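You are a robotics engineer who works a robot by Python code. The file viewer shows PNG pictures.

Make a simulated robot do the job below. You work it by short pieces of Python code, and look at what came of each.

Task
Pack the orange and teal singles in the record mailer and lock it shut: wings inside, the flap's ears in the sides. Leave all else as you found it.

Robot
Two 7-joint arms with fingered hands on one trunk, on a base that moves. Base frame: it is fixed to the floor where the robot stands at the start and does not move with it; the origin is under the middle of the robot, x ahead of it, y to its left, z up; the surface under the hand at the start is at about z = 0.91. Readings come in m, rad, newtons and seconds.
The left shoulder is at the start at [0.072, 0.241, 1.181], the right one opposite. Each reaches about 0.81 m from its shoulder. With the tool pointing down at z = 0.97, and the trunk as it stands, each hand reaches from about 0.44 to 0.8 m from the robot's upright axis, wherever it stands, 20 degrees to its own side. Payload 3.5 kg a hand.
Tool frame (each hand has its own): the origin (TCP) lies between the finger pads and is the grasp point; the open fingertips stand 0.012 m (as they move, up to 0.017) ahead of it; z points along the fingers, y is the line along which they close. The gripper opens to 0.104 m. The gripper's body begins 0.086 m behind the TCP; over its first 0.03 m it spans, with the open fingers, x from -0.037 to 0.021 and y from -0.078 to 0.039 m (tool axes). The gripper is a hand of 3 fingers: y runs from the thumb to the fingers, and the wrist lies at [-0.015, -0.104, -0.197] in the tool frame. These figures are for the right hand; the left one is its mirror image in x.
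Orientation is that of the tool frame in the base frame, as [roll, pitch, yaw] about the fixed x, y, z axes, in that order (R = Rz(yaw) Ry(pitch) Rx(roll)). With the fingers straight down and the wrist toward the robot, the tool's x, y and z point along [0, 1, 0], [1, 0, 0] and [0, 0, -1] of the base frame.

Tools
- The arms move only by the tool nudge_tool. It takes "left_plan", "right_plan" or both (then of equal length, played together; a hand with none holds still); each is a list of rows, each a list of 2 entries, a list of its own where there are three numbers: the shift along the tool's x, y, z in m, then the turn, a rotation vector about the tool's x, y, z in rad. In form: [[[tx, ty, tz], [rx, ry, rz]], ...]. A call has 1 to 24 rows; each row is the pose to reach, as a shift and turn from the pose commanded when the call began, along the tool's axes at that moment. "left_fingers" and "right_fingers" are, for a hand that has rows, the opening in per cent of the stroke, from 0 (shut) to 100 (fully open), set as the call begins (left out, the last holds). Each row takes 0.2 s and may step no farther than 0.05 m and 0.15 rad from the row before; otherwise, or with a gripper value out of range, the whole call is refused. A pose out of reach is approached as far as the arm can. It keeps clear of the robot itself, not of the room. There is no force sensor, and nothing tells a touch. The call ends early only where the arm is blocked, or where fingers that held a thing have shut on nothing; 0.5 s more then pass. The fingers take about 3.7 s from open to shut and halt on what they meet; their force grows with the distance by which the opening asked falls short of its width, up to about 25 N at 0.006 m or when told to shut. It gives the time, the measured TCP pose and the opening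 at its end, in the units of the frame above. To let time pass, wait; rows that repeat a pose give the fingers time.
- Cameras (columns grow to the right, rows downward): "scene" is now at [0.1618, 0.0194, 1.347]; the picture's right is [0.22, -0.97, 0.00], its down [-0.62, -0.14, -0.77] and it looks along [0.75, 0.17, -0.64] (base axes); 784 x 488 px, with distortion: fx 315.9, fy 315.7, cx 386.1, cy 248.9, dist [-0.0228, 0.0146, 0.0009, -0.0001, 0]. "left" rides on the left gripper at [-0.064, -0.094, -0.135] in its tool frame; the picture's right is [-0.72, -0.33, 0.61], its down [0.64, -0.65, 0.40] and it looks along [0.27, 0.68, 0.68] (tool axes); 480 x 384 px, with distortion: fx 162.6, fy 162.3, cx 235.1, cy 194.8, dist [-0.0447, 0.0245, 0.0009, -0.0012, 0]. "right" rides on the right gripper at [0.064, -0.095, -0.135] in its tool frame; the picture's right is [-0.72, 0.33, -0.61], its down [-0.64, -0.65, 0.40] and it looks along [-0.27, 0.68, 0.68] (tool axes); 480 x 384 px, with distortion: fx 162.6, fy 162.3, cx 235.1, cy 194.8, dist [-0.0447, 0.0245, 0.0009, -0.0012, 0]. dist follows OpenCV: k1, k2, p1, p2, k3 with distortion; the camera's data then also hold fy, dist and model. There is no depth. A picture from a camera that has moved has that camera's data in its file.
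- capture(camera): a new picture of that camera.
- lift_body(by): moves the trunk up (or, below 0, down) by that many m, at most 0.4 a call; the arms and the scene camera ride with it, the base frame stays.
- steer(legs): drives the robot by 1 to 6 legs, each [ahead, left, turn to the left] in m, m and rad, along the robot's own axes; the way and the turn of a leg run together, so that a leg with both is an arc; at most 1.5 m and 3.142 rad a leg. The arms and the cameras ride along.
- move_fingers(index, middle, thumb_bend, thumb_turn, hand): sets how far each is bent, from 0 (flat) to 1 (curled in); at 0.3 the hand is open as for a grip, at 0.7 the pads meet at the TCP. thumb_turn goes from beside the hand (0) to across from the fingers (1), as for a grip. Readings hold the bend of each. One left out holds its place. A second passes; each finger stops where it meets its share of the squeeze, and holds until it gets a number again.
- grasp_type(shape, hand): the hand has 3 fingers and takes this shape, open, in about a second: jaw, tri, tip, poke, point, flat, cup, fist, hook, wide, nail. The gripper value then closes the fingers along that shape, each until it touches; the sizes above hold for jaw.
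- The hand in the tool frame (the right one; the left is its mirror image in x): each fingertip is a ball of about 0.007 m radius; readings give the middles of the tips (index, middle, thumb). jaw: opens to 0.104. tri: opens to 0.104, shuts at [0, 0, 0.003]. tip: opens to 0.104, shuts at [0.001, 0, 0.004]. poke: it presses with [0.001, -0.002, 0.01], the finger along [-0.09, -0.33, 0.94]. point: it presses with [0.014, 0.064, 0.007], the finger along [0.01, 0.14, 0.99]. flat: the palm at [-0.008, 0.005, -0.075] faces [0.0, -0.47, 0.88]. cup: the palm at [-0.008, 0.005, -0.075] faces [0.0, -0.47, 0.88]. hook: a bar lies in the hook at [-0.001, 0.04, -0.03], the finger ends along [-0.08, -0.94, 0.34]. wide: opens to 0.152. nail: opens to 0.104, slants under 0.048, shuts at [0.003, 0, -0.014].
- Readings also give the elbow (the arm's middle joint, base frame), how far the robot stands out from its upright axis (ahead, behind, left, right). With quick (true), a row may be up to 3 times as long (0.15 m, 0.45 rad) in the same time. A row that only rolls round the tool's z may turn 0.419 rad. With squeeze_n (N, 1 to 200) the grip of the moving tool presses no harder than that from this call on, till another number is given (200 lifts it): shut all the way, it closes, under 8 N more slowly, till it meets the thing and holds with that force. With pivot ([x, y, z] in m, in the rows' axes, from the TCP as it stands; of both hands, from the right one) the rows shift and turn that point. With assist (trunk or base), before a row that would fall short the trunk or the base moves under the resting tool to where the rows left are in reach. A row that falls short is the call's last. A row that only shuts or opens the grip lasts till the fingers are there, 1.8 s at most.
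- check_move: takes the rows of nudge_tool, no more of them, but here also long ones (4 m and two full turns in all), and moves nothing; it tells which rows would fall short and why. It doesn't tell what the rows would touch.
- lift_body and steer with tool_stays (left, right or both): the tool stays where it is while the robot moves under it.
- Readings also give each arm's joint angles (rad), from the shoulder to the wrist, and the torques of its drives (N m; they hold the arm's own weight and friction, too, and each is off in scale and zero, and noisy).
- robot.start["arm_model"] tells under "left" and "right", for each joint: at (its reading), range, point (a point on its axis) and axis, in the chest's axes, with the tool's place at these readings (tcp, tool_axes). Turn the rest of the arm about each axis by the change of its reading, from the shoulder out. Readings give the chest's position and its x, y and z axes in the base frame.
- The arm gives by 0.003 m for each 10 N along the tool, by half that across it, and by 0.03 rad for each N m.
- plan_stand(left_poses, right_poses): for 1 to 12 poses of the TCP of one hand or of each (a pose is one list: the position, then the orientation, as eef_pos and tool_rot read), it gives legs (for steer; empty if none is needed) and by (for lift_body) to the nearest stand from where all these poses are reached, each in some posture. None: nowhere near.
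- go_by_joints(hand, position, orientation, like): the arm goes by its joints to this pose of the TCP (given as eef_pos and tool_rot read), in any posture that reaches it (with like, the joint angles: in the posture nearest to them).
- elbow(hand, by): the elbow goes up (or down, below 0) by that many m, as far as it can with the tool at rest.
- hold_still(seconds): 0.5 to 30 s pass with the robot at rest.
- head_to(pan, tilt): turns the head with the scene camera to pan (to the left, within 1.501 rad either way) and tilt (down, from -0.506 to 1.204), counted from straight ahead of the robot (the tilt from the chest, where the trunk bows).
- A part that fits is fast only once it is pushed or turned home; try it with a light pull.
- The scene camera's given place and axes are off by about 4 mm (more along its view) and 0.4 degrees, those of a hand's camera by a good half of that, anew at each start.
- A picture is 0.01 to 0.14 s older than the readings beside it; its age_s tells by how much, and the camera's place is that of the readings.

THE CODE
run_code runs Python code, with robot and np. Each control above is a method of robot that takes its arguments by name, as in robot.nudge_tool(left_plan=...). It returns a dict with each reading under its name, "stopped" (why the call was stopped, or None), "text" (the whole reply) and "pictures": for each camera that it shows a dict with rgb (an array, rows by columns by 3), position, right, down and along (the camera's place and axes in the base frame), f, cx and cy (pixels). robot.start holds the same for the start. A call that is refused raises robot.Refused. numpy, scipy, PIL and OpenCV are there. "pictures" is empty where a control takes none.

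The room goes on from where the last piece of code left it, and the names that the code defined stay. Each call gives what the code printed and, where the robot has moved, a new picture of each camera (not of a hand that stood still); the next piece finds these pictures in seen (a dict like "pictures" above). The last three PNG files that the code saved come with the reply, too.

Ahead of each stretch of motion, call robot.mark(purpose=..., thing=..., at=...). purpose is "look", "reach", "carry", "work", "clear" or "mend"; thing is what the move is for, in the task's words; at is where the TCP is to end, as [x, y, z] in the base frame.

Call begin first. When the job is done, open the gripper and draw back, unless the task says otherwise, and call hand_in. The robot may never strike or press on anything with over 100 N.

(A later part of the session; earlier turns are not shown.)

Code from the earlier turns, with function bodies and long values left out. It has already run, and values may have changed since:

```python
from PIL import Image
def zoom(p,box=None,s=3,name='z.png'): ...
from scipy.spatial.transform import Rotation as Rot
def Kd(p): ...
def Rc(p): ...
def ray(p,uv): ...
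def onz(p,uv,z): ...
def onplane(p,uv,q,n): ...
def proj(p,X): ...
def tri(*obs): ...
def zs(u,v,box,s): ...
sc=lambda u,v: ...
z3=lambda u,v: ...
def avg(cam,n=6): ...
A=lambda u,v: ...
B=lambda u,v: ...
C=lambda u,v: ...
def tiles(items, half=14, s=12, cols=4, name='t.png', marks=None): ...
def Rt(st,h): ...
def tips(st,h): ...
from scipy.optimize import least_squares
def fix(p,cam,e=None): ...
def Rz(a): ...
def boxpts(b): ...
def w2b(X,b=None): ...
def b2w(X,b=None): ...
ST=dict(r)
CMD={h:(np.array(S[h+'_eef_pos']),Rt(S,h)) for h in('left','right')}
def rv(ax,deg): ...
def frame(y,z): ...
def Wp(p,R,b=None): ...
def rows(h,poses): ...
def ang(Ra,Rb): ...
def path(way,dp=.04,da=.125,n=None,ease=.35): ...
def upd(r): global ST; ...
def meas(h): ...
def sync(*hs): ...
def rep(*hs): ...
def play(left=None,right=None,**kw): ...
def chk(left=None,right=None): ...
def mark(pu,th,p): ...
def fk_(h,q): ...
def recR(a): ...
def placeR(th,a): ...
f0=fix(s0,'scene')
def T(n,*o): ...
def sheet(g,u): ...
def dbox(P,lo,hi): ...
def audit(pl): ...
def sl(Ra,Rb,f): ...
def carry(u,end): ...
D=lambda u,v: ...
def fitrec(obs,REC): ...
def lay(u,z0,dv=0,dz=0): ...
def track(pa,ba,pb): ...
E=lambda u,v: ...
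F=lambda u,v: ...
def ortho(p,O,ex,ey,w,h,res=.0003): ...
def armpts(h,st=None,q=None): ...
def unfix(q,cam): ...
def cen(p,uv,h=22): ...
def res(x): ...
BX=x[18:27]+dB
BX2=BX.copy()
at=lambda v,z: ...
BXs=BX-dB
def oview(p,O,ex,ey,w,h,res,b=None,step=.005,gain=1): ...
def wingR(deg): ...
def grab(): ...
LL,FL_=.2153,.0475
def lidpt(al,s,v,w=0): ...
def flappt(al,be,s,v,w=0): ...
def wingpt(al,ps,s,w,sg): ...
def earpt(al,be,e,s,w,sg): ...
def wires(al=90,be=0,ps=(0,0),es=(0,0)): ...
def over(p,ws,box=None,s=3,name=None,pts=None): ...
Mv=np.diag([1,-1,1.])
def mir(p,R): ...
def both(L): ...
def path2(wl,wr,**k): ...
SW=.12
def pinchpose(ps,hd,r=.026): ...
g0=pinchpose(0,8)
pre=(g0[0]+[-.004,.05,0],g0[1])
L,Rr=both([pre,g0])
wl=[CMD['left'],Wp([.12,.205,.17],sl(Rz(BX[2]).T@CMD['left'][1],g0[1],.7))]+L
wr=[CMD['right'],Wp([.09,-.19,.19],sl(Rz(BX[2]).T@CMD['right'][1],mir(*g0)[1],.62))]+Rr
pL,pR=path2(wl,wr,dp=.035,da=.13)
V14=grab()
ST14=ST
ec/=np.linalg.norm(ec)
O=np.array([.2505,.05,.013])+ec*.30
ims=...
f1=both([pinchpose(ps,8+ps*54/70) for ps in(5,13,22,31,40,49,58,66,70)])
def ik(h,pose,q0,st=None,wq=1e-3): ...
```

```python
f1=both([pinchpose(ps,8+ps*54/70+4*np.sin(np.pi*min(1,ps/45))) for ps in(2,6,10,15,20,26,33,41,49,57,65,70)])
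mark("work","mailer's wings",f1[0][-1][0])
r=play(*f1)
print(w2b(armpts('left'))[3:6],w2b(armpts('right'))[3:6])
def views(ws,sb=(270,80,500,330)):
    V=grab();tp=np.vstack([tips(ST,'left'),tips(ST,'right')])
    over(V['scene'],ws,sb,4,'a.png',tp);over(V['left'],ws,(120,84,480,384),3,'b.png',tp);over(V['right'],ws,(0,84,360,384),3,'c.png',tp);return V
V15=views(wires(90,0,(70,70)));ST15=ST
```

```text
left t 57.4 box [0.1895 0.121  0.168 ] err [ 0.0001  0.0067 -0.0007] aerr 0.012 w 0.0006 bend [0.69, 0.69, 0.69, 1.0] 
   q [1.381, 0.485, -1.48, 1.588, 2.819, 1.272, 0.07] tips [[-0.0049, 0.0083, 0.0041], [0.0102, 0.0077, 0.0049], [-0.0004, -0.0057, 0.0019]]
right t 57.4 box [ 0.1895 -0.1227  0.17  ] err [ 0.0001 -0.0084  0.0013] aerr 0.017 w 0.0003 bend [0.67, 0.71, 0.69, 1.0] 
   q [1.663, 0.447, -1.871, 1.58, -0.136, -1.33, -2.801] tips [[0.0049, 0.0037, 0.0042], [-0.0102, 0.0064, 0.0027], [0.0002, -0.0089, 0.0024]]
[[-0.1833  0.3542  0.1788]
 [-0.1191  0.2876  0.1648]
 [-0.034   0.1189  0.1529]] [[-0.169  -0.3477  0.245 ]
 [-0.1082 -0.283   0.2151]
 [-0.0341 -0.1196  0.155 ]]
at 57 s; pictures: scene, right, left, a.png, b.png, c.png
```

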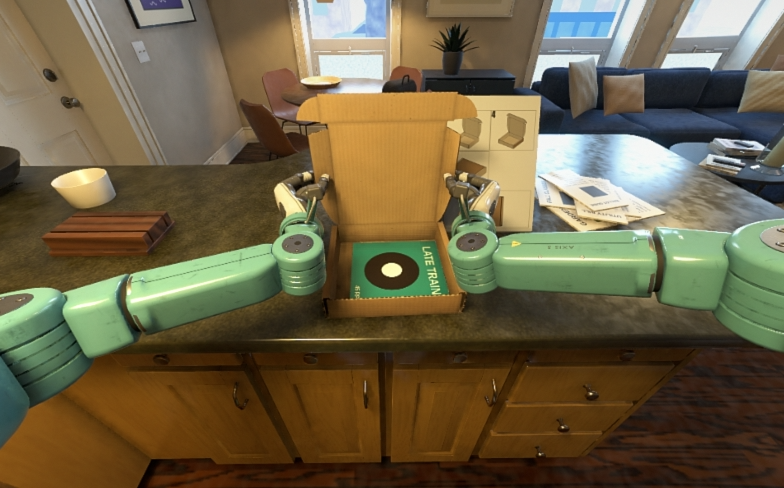

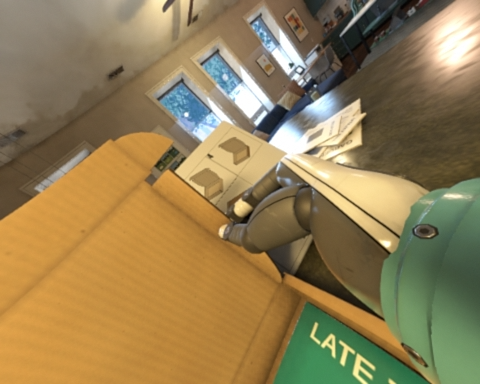

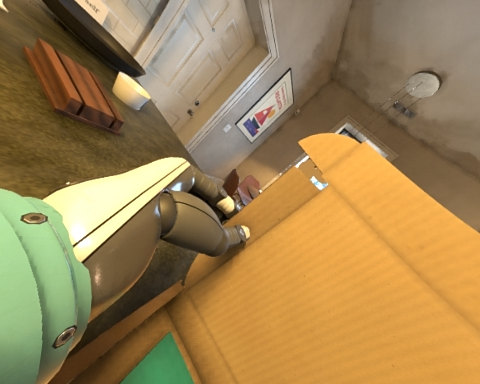

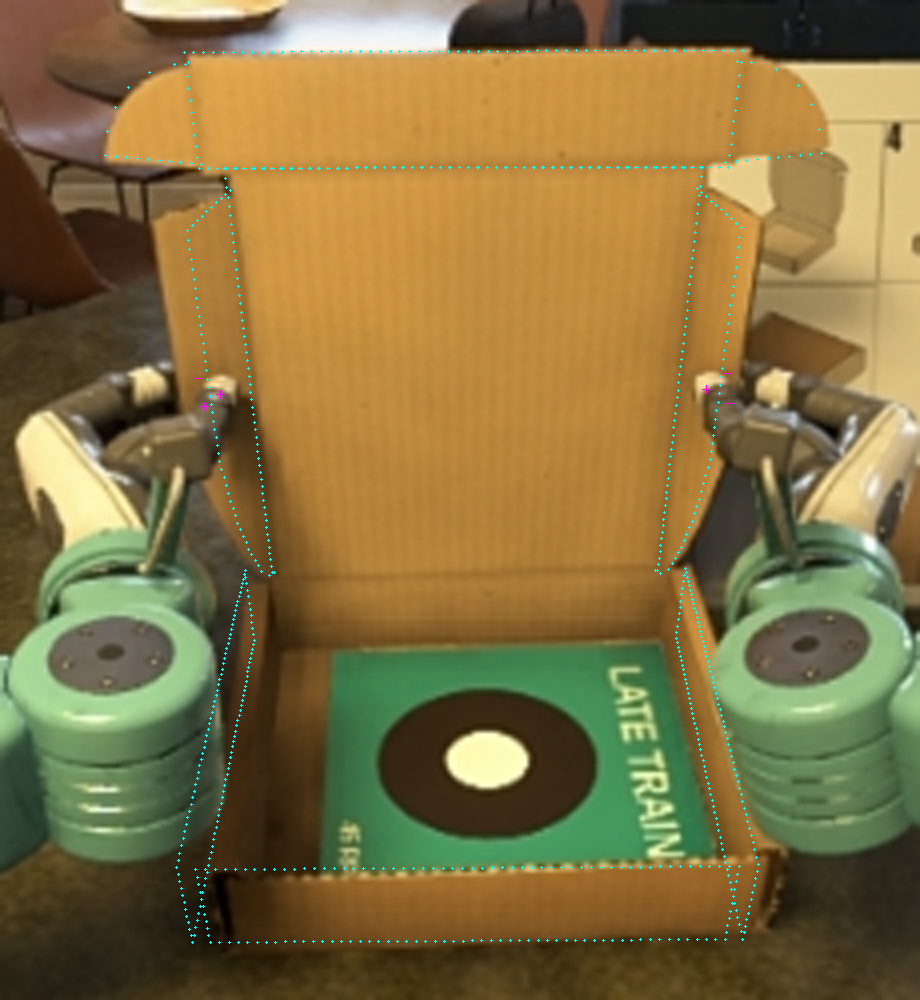

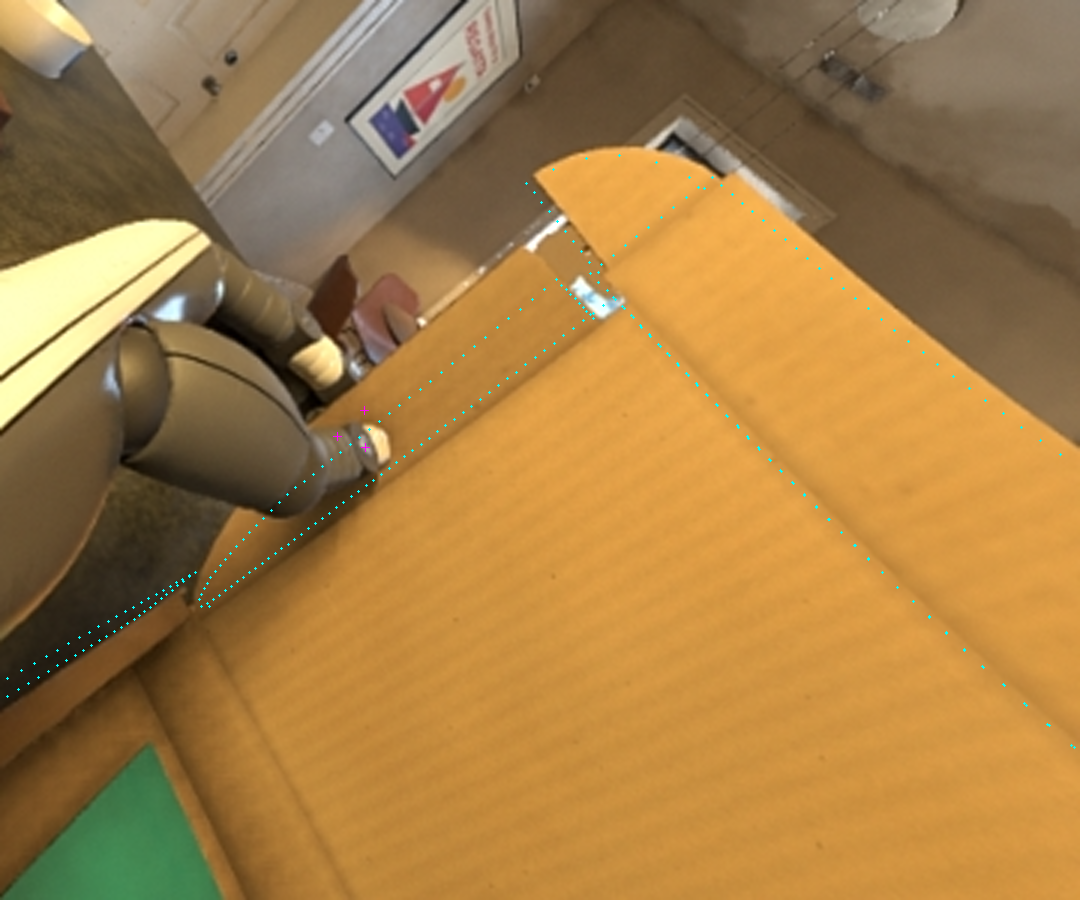

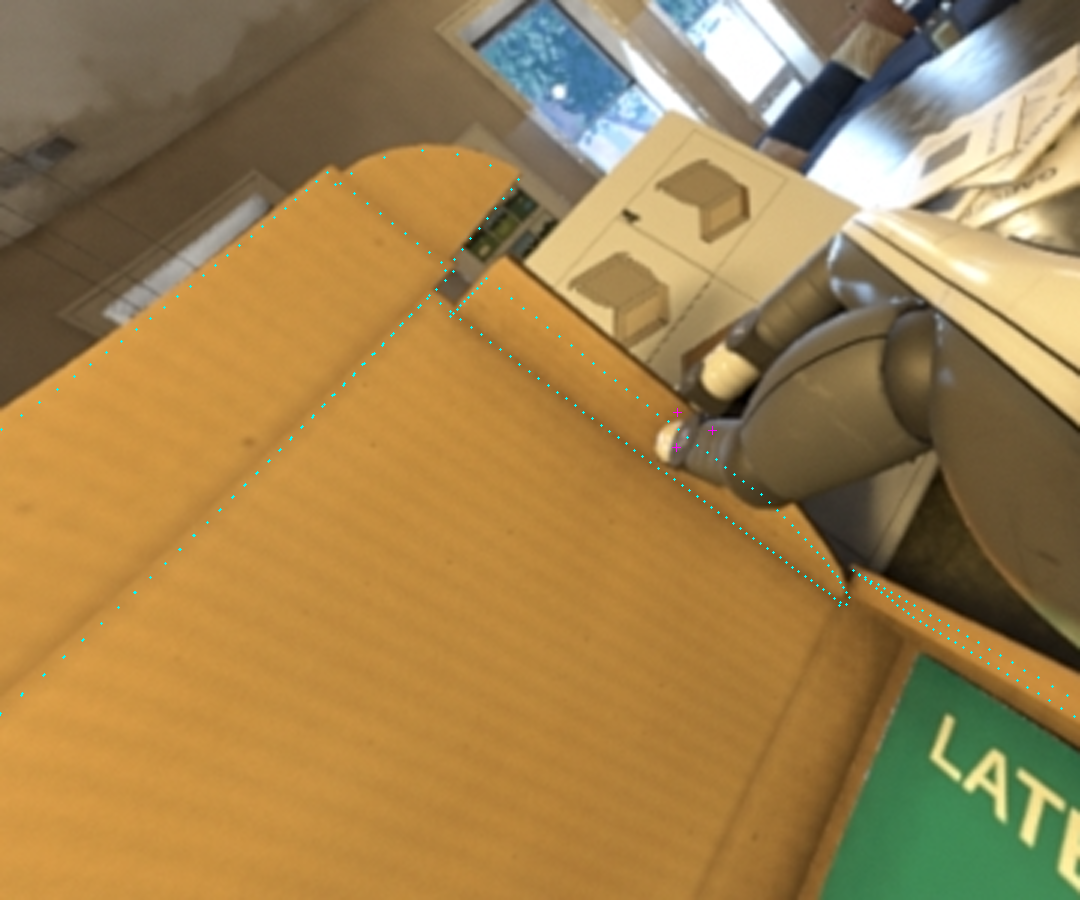

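```python
print(ST14['left_joint torques'],ST['left_joint torques']);print(ST14['right_joint torques'],ST['right_joint torques'])
def feat(k,m):
    sg=1 if k[-1]=='L' else -1;i=0 if sg>0 else 1;k=k[:-1];W,L,H=BX[4:7];al,be=m['al'],m['be'];ps=m['pL' if sg>0 else 'pR'];e=m['eL' if sg>0 else 'eR']
    return np.array({'ft':lambda:[0,sg*W,H],'fb':lambda:[0,sg*W,0],'bt':lambda:[L,sg*W,H],'bb':lambda:[L,sg*W,0],'fwt':lambda:[.0005,sg*.1128,.0472],'fwb':lambda:[.0005,sg*.1128,0.003],
     'lid':lambda:lidpt(al,LL,sg*.1055),'wroot':lambda:lidpt(al,.206,sg*.1055),'wtip':lambda:wingpt(al,ps,.2015,.040,sg),'flap':lambda:flappt(al,be,FL_,sg*.1168),'froot':lambda:flappt(al,be,0,sg*.1168),'etip':lambda:earpt(al,be,e,.006,.0418,sg)}[k]())
MS=dict(al=90,be=0,pL=45,pR=45,eL=0,eR=0)
def fitm(V,obs,keys,setit=True,cs=(.001,.003)):
    global BX
    def un(x):
        b=BX.copy();b[:3]+=x[:3];m=dict(MS);m.update(zip(keys,x[15:]));return b,m
    def f(x):
        b,m=un(x);Q={'scene':V['scene'],'left':fix(V['left'],'left',x[3:9]),'right':fix(V['right'],'right',x[9:15])}
        r=[(proj(Q[c],b2w(feat(k,m),b))[0]-uv)/.7 for c,k,uv in obs]
        return np.concatenate(r+[x[3:15]/np.tile(np.repeat(cs,3),2)])
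    s=least_squares(f,np.r_[np.zeros(15),[MS[k] for k in keys]],loss='soft_l1',x_scale=np.r_[np.ones(15)*.01,np.ones(len(keys))]);b,m=un(s.x)
    print('res',(s.fun[:-12]*.7).round(1));print('cams',s.x[3:15]);print('shift',w2b([b[0],b[1],b[3]]),'yaw',np.degrees(s.x[2]).round(2),{k:round(float(v),1) for k,v in m.items()})
    if setit: BX=b;MS.update(m)
    return b,m
def mw(): return wires(MS['al'],MS['be'],(MS['pL'],MS['pR']),(MS['eL'],MS['eR']))
sa=lambda k,u,v:('scene',k,zs(u,v,(270,80),4));lb=lambda k,u,v:('left',k,zs(u,v,(120,84),3));rc=lambda k,u,v:('right',k,zs(u,v,(0,84),3))
fitm(V15,[sa('ftL',212,873),sa('fbL',222,954),sa('fbR',772,930),sa('btR',691,566),sa('lidL',229,170),sa('lidR',709,165),sa('wtipL',152,218),sa('wtipR',765,221),sa('flapL',188,55),sa('flapR',752,47),
lb('wtipL',527,249),lb('lidL',624,296),lb('etipL',533,174),lb('flapL',737,171),lb('btL',185,590),rc('wtipR',505,256),rc('flapR',331,164),rc('etipR',520,175),rc('lidR',434,288),rc('btR',853,566)],['al','pL','pR'])
rep();print(w2b(tips(ST,'left')),w2b(tips(ST,'right')))
```

```text
[15.36, 2.03, 4.65, 2.5, 0.45, 0.48, -0.03] [13.15, -5.26, 4.86, 3.78, -1.15, -1.67, -0.16]
[15.65, 1.5, 2.33, 4.04, 0.42, -0.21, 0.06] [14.72, -5.79, 5.33, 2.14, -1.63, 1.45, 0.03]
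res [-1.1  2.   0.1  0.4  0.1  0.3 -0.3 -0.5  0.3  1.   0.2  0.   1.   2.1 -0.8  0.7  0.3  0.6 -0.6  0.5 -0.3 -0.9  1.2  1.6  0.2  0.9 -0.7 -0.   0.1
 -0.9  0.3 -0.2  0.1  0.4  0.3  0.1 -0.4  0.  -0.3 -0.7]
cams [ 0.0001  0.0003  0.002  -0.0001  0.0002  0.0012  0.0003 -0.0001  0.0025  0.0007  0.0001 -0.0004]
shift [-0.0018 -0.0142  0.    ] yaw 2.81 {'al': 89.7, 'be': 0.0, 'pL': 35.6, 'pR': 62.7, 'eL': 0.0, 'eR': 0.0}
left t 57.4 box [0.1977 0.1257 0.168 ] err [ 0.0004  0.0067 -0.0007] aerr 0.012 w 0.0006 bend [0.69, 0.69, 0.69, 1.0] 
   q [1.381, 0.485, -1.48, 1.588, 2.819, 1.272, 0.07] tips [[-0.0049, 0.0083, 0.0041], [0.0102, 0.0077, 0.0049], [-0.0004, -0.0057, 0.0019]]
right t 57.4 box [ 0.1858 -0.1177  0.17  ] err [-0.0003 -0.0084  0.0013] aerr 0.017 w 0.0003 bend [0.67, 0.71, 0.69, 1.0] 
   q [1.663, 0.447, -1.871, 1.58, -0.136, -1.33, -2.801] tips [[0.0049, 0.0037, 0.0042], [-0.0102, 0.0064, 0.0027], [0.0002, -0.0089, 0.0024]]
[[0.2054 0.1308 0.173 ]
 [0.2058 0.1299 0.1579]
 [0.1964 0.1198 0.1684]] [[ 0.1911 -0.1194  0.1749]
 [ 0.1909 -0.1224  0.1598]
 [ 0.1843 -0.1086  0.1703]]
at 57 s; pictures: none, as the robot has not moved
```

```python
BX=BX2.copy()
def pp(ps,hd,dv):
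    p,R=pinchpose(ps,hd);return (p+[0,-dv,0],R)
pL=[Wp(*pp(70+2*f,62+14*f,.004*f)) for f in np.linspace(.15,1,6)]
pR=[Wp(*mir(*pp(70+2*f,62+2*f,.004*f))) for f in np.linspace(.15,1,6)]
print(chk(pL,pR))
def play(left=None,right=None,tol=.02,**kw):
    n=len(left or right)
    m=int(np.ceil(n/24));sz=int(np.ceil(n/m))
    for i in range(0,n,sz):
        a=dict(kw)
        for h,pl in(('left',left),('right',right)):
            if pl: a[h+'_plan']=rows(h,pl[i:i+sz])
        r=upd(robot.nudge_tool(**a))
        bad=False
        for h,pl in(('left',left),('right',right)):
            if pl:
                CMD[h]=pl[i:i+sz][-1]
                if r.get('stopped') or np.linalg.norm(meas(h)[0]-CMD[h][0])>tol:
                    rep(h);bad=True
                    if r.get('stopped'): sync(h)
        if bad: print(r['text']);raise RuntimeError('fell short')
    rep(*[h for h,pl in(('left',left),('right',right)) if pl]);return r
mark("work","mailer's wings",pL[-1][0])
r=play(pL,pR,left_fingers=0,right_fingers=0,squeeze_n=200)
print(ST['left_joint torques'],ST['right_joint torques'])
V16=views(wires(90,0,(65,65)));ST16=ST
```

```text
every row is in reach
left fingertips at the last pose, as now bent (base frame): [[0.602, 0.259, 1.085], [0.603, 0.259, 1.07], [0.602, 0.245, 1.08]]
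right fingertips at the last pose, as now bent (base frame): [[0.683, 0.045, 1.086], [0.683, 0.042, 1.071], [0.672, 0.051, 1.081]]
left t 58.9 box [0.188  0.1152 0.1678] err [-0.0008  0.0064 -0.0009] aerr 0.011 w 0.0004 bend [0.7, 0.7, 0.7, 1.0] 
   q [1.248, 0.276, -1.276, 1.447, 2.677, 1.499, -0.084] tips [[-0.0059, 0.0071, 0.0043], [0.0089, 0.0072, 0.004], [-0.0009, -0.0054, 0.0016]]
right t 58.9 box [ 0.1898 -0.1177  0.1708] err [ 0.0007 -0.0083  0.0021] aerr 0.012 w 0.0003 bend [0.69, 0.71, 0.69, 1.0] 
   q [1.658, 0.41, -1.864, 1.557, -0.119, -1.374, -2.813] tips [[0.0051, 0.0045, 0.0055], [-0.0104, 0.0058, 0.0028], [0.0006, -0.0058, 0.0019]]
[13.84, -5.76, 3.64, 4.39, -1.0, -1.72, -0.2] [14.49, -6.18, 5.06, 3.19, -1.62, 1.64, -0.03]
at 59 s; pictures: scene, right, left, a.png, b.png, c.png
```

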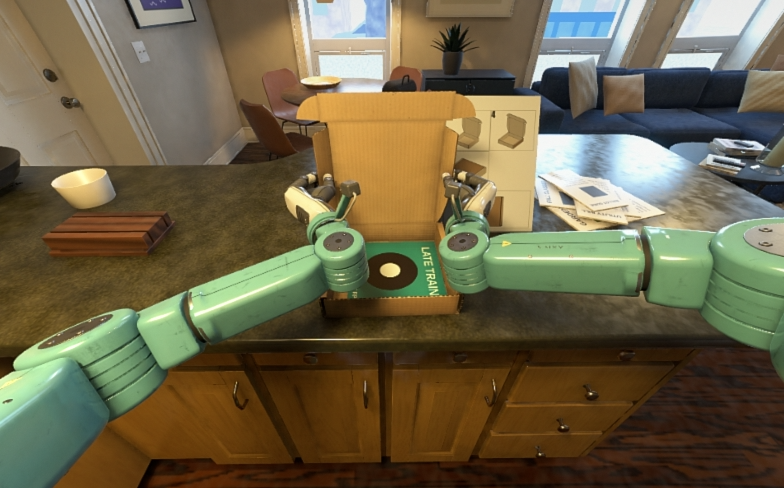

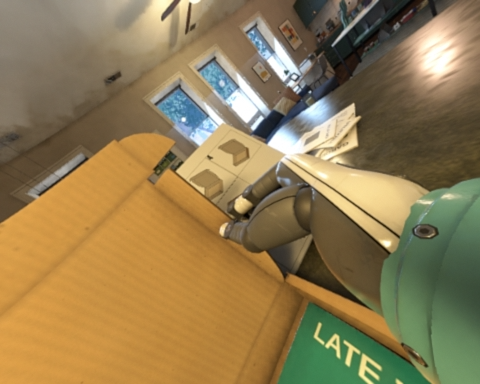

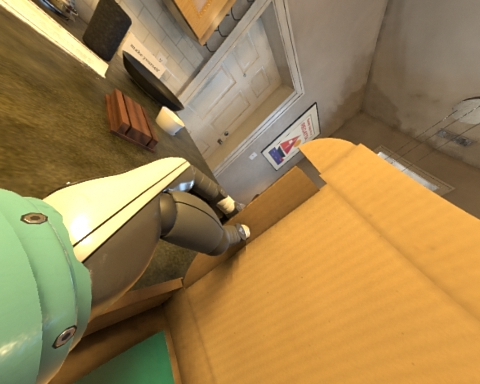

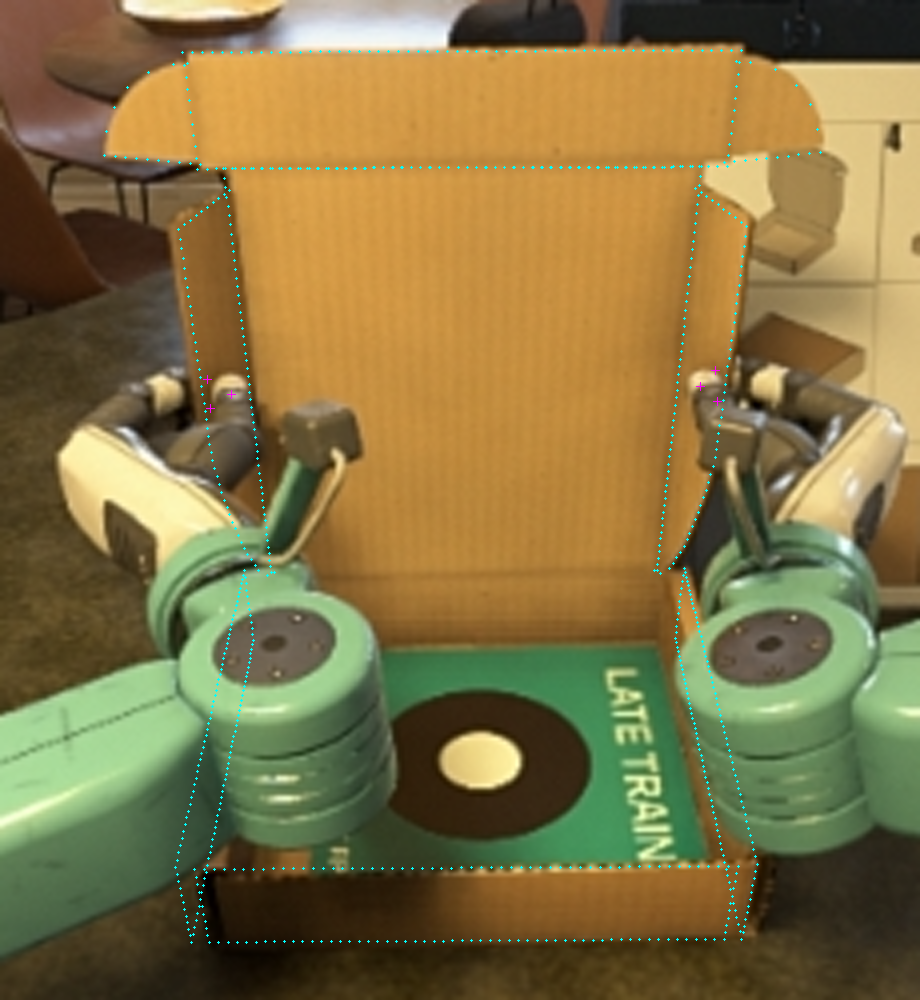

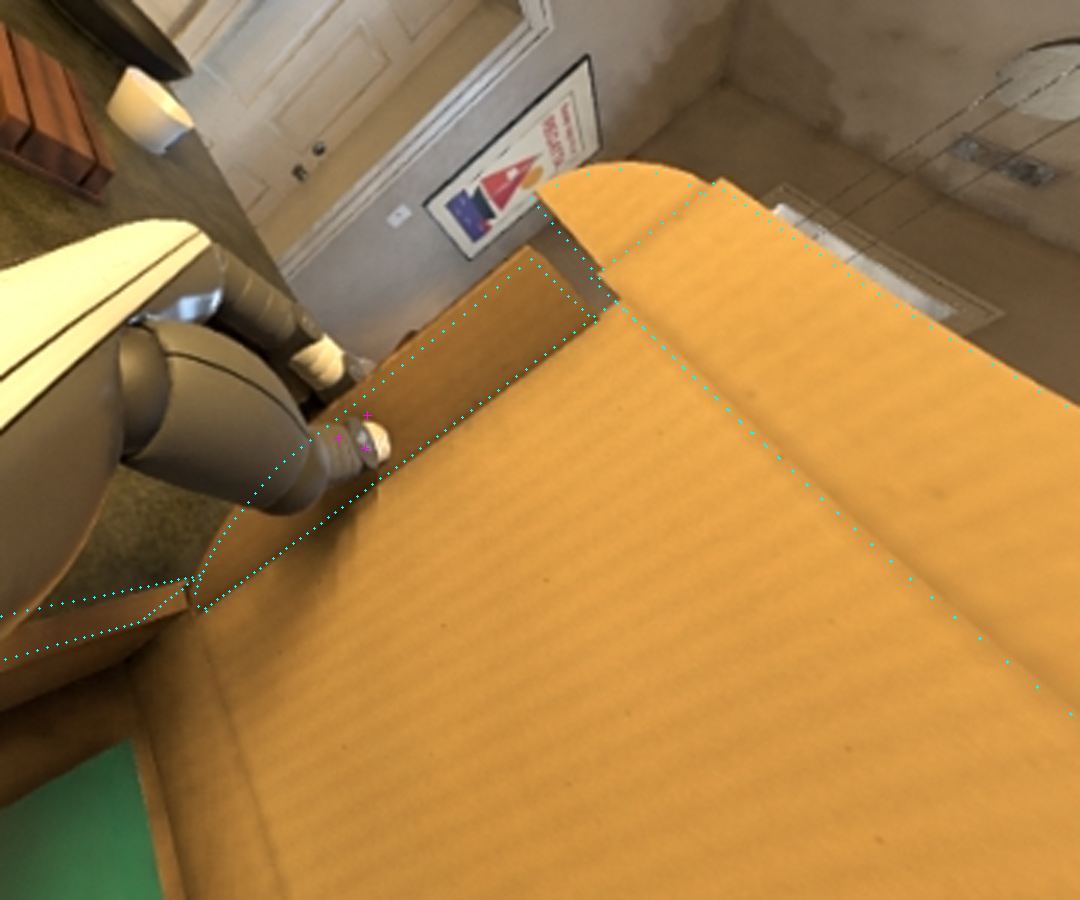

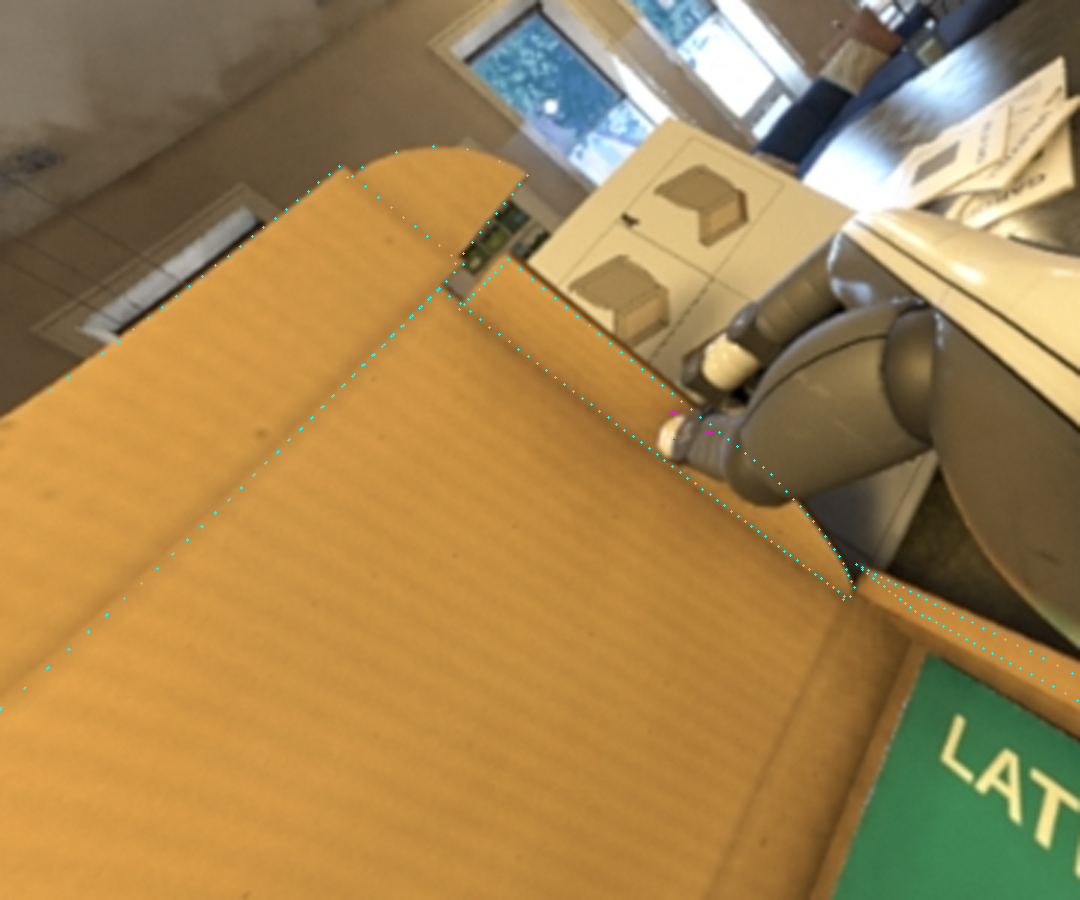

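```python
b,m=fitm(V16,[sa('ftL',201,868),sa('fbL',213,950),sa('fbR',763,932),sa('btR',689,570),sa('lidL',229,169),sa('lidR',704,164),sa('wtipL',170,221),sa('wtipR',755,220),sa('flapL',188,53),sa('flapR',745,44),
lb('wtipL',527,245),lb('lidL',618,296),lb('etipL',536,190),lb('flapL',721,178),lb('btL',183,582),rc('wtipR',511,255),rc('flapR',344,166),rc('etipR',529,175),rc('lidR',444,292),rc('btR',858,567)],['al','pL','pR'],setit=False)
print(w2b(tips(ST,'left'),b),w2b(tips(ST,'right'),b))
```

```text
res [-0.9  2.6 -0.1  0.8  0.1  0.6 -0.3 -1.  -0.1  0.3  0.3 -0.2  0.3  1.5 -0.4  0.2 -0.   0.2 -0.1  0.8 -0.5 -0.   0.8  0.8 -1.   0.7  0.1 -0.2  1.7
 -0.5  0.2 -0.2  0.4  0.6 -0.2  0.9 -0.5 -1.8 -0.  -1.3]
cams [ 0.0003  0.0018  0.0012 -0.0007  0.0015 -0.0002 -0.0002 -0.0008  0.0027  0.0014 -0.0003 -0.0008]
shift [-0.0021 -0.0103  0.    ] yaw 1.99 {'al': 90.9, 'be': 0.0, 'pL': 53.4, 'pR': 65.2, 'eL': 0.0, 'eR': 0.0}
[[0.2004 0.1245 0.1738]
 [0.2002 0.1246 0.159 ]
 [0.1944 0.1131 0.1687]] [[ 0.1949 -0.116   0.1759]
 [ 0.1929 -0.1182  0.1604]
 [ 0.1875 -0.1079  0.1715]]
at 59 s; pictures: none, as the robot has not moved
```

```python
def pp(ps,hd,dv,du=0,dz=0):
    p,R=pinchpose(ps,hd);return (p+[du,-dv,dz],R)
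fs=np.linspace(.15,1,6)
pL=[Wp(*pp(72+18*f,76,.004+.006*f,.002*f,-.0005*f)) for f in fs]
pR=[Wp(*mir(*pp(72+18*f,64+4*f,.004+.007*f,-.002*f,-.003*f))) for f in fs]
print(chk(pL,pR))
mark("work","mailer's wings",pL[-1][0])
r=play(pL,pR)
print(ST['left_joint torques'],ST['right_joint torques'])
V17=views(wires(90,0,(88,88)));ST17=ST
```

```text
every row is in reach
left fingertips at the last pose, as now bent (base frame): [[0.608, 0.245, 1.086], [0.608, 0.245, 1.071], [0.607, 0.233, 1.081]]
right fingertips at the last pose, as now bent (base frame): [[0.675, 0.057, 1.083], [0.675, 0.055, 1.067], [0.666, 0.063, 1.078]]
left t 60.6 box [0.1893 0.1059 0.1676] err [-0.0002  0.0112 -0.0006] aerr 0.023 w 0.0003 bend [0.71, 0.7, 0.7, 1.0] 
   q [1.171, 0.202, -1.154, 1.405, 2.571, 1.468, -0.162] tips [[-0.0058, 0.0063, 0.0033], [0.0094, 0.006, 0.004], [-0.0015, -0.006, 0.002]]
right t 60.6 box [ 0.1856 -0.1067  0.17  ] err [-0.0001 -0.0126  0.0043] aerr 0.027 w 0.0003 bend [0.68, 0.7, 0.7, 1.0] 
   q [1.681, 0.314, -1.911, 1.508, -0.049, -1.494, -2.784] tips [[0.0068, 0.0049, 0.0056], [-0.0116, 0.0054, 0.003], [0.0007, -0.0065, 0.0021]]
[13.85, -9.22, 1.5, 6.1, -0.53, -2.96, -0.24] [12.78, -10.64, 4.56, 4.65, -1.39, 3.09, -0.21]
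at 61 s; pictures: scene, right, left, a.png, b.png, c.png
```

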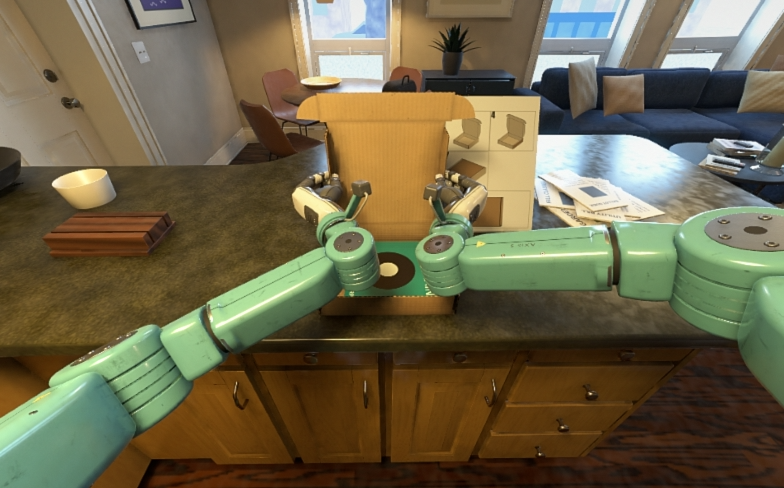

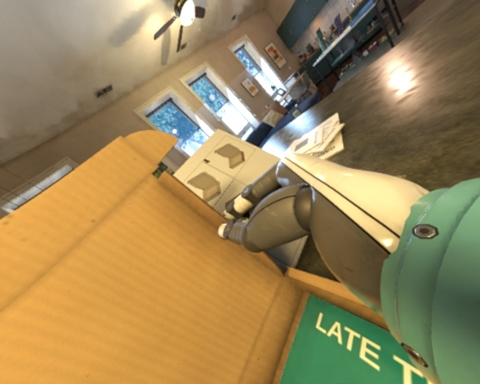

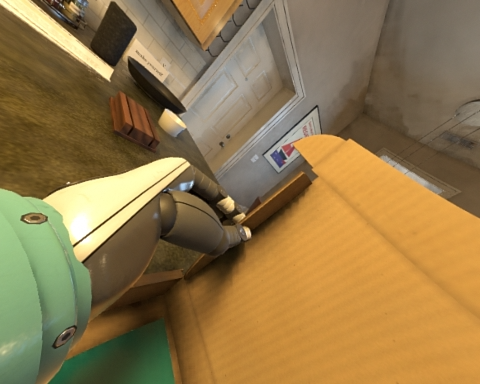

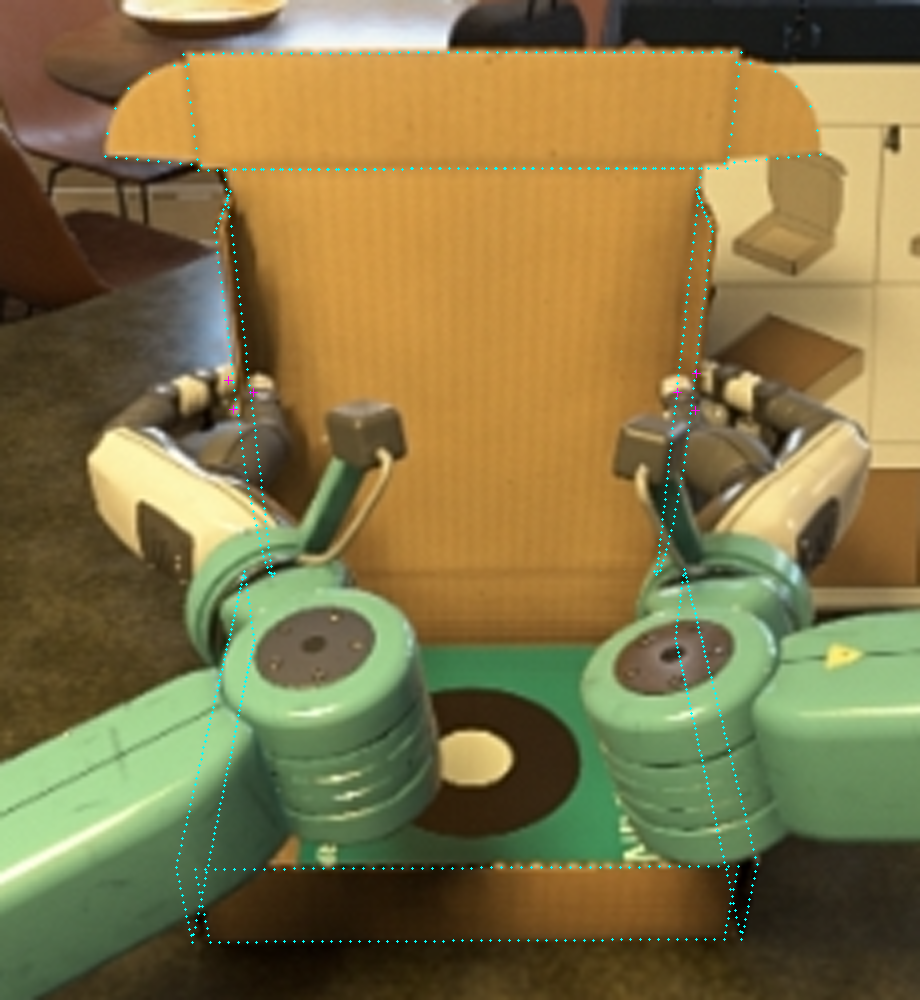

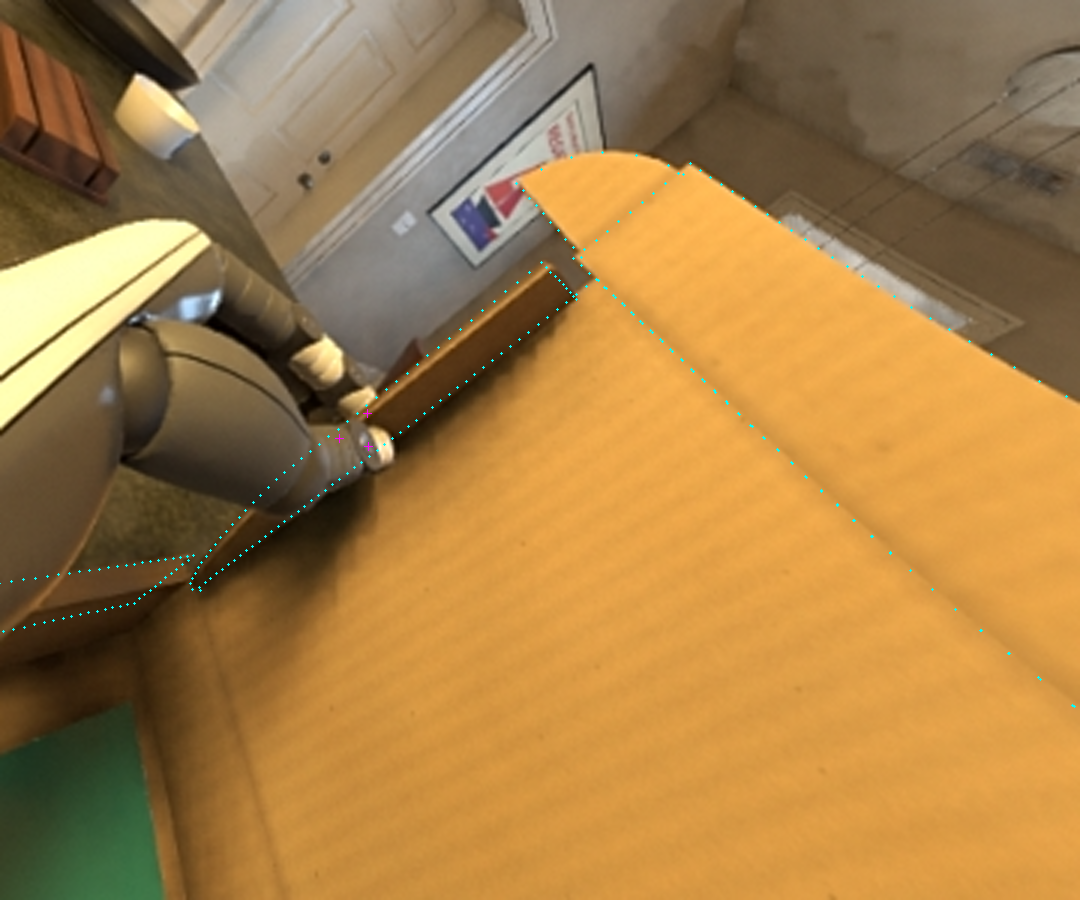

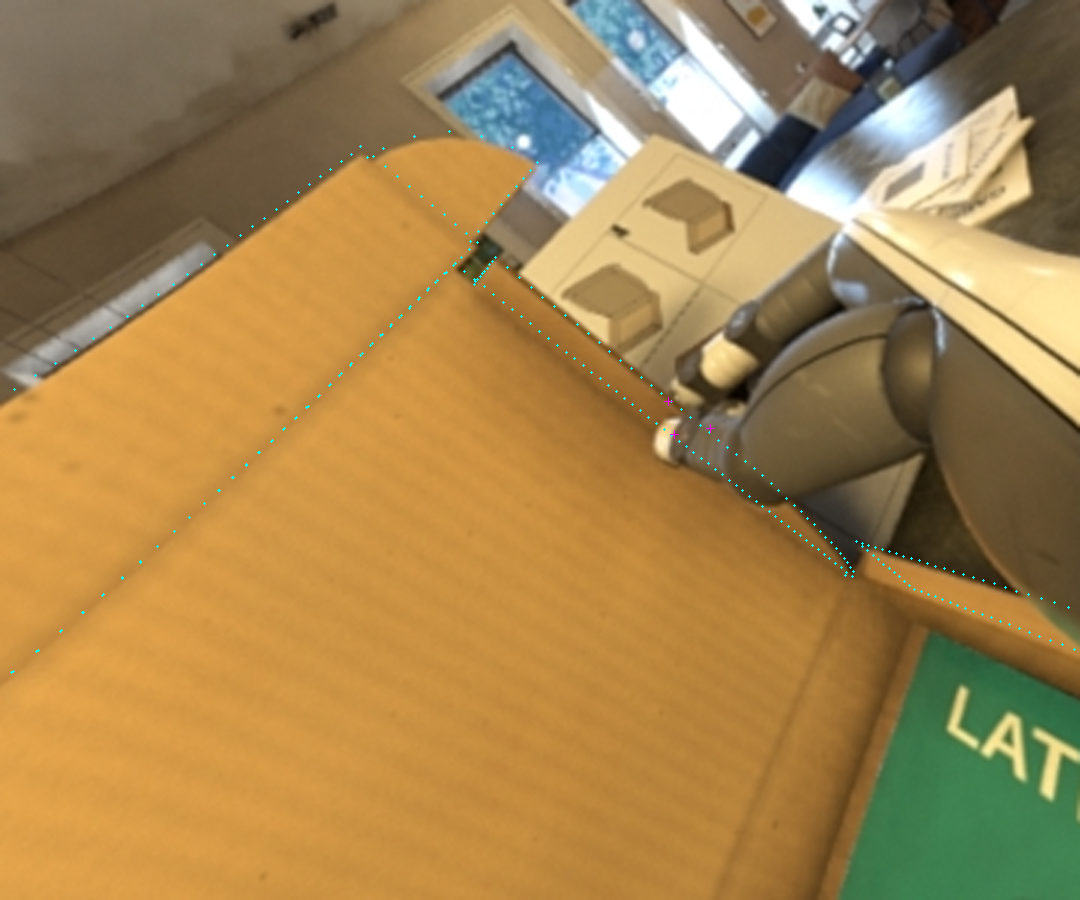

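```python
def fpose(al,ps,hd,o,r,pre=.010,dz=0):
    a=np.radians(ps);p=lidpt(al,.1175,.104+r*np.cos(a)+.0085*np.sin(a)-pre,r*np.sin(a)-.0085*np.cos(a))+[0,0,dz]
    R=wingR(hd);return (p-R@[.002,.007+.052*o,.004],R)
als=[90,89.5,88.5,87,85,82,78,73,68,63,58,53,49,47]
os_=[0,.04,.095,.15,.2,.26,.31]+[.35]*7
pss=np.linspace(90,102,14)
pL=[Wp(*fpose(a,p,76-11*min(1,(i+1)/8),o,.0225,dz=-.003*min(1,i/5))) for i,(a,p,o) in enumerate(zip(als,pss,os_))]
pR=[Wp(*mir(*fpose(a,p,68-3*min(1,(i+1)/8),o,.024,.011,dz=-.002-.003*min(1,i/5)))) for i,(a,p,o) in enumerate(zip(als,pss,os_))]
print(w2b(CMD['left'][0]),w2b(pL[0][0]),w2b(CMD['right'][0]),w2b(pR[0][0]),w2b(pL[-1][0]));c_=chk(pL,pR);print(c_)
assert c_.startswith('every')
mark("work","mailer's lid",pL[-1][0])
r=play(pL,pR,left_fingers=35,right_fingers=35)
print(ST['left_joint torques'],ST['right_joint torques']);print(w2b(armpts('left'))[3:6],w2b(armpts('right'))[3:6])
V18=views(wires(47,0,(100,100)),(250,100,520,350));ST18=ST
```

```text
[0.1896 0.0947 0.1682] [0.1873 0.0968 0.1682] [ 0.1857 -0.0941  0.1657] [ 0.1851 -0.0965  0.1662] [0.1037 0.0765 0.1174]
every row is in reach
left fingertips at the last pose, as now bent (base frame): [[0.534, 0.196, 1.034], [0.536, 0.196, 1.02], [0.533, 0.184, 1.03]]
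right fingertips at the last pose, as now bent (base frame): [[0.591, 0.046, 1.034], [0.59, 0.044, 1.015], [0.58, 0.052, 1.028]]
left t 63.7 box [0.104  0.0791 0.1166] err [ 0.0003  0.0026 -0.0008] aerr 0.008 w 0.0372 bend [0.57, 0.56, 0.56, 1.0] 
   q [0.932, 0.354, -1.18, 1.784, 2.454, 1.431, -0.178] tips [[-0.0058, 0.0249, 0.0037], [0.0105, 0.0248, 0.0043], [-0.0001, -0.0261, 0.0027]]
right t 63.7 box [ 0.103  -0.0751  0.1163] err [0.0003 0.0001 0.0019] aerr 0.005 w 0.0368 bend [0.57, 0.56, 0.56, 1.0] 
   q [1.588, 0.328, -1.979, 1.777, -0.166, -1.716, -2.723] tips [[0.0062, 0.0251, 0.004], [-0.0105, 0.0257, 0.0044], [0.0002, -0.0264, 0.0025]]
[10.79, -0.38, 4.45, 2.58, -0.99, -0.13, -0.1] [12.83, -0.65, 4.35, 0.26, -0.9, -0.38, 0.08]
[[-0.234   0.318   0.0691]
 [-0.1821  0.2401  0.067 ]
 [-0.1177  0.0655  0.1014]] [[-0.1611 -0.3151  0.2187]
 [-0.129  -0.2376  0.1772]
 [-0.1198 -0.0641  0.102 ]]
at 64 s; pictures: scene, right, left, a.png, b.png, c.png
```

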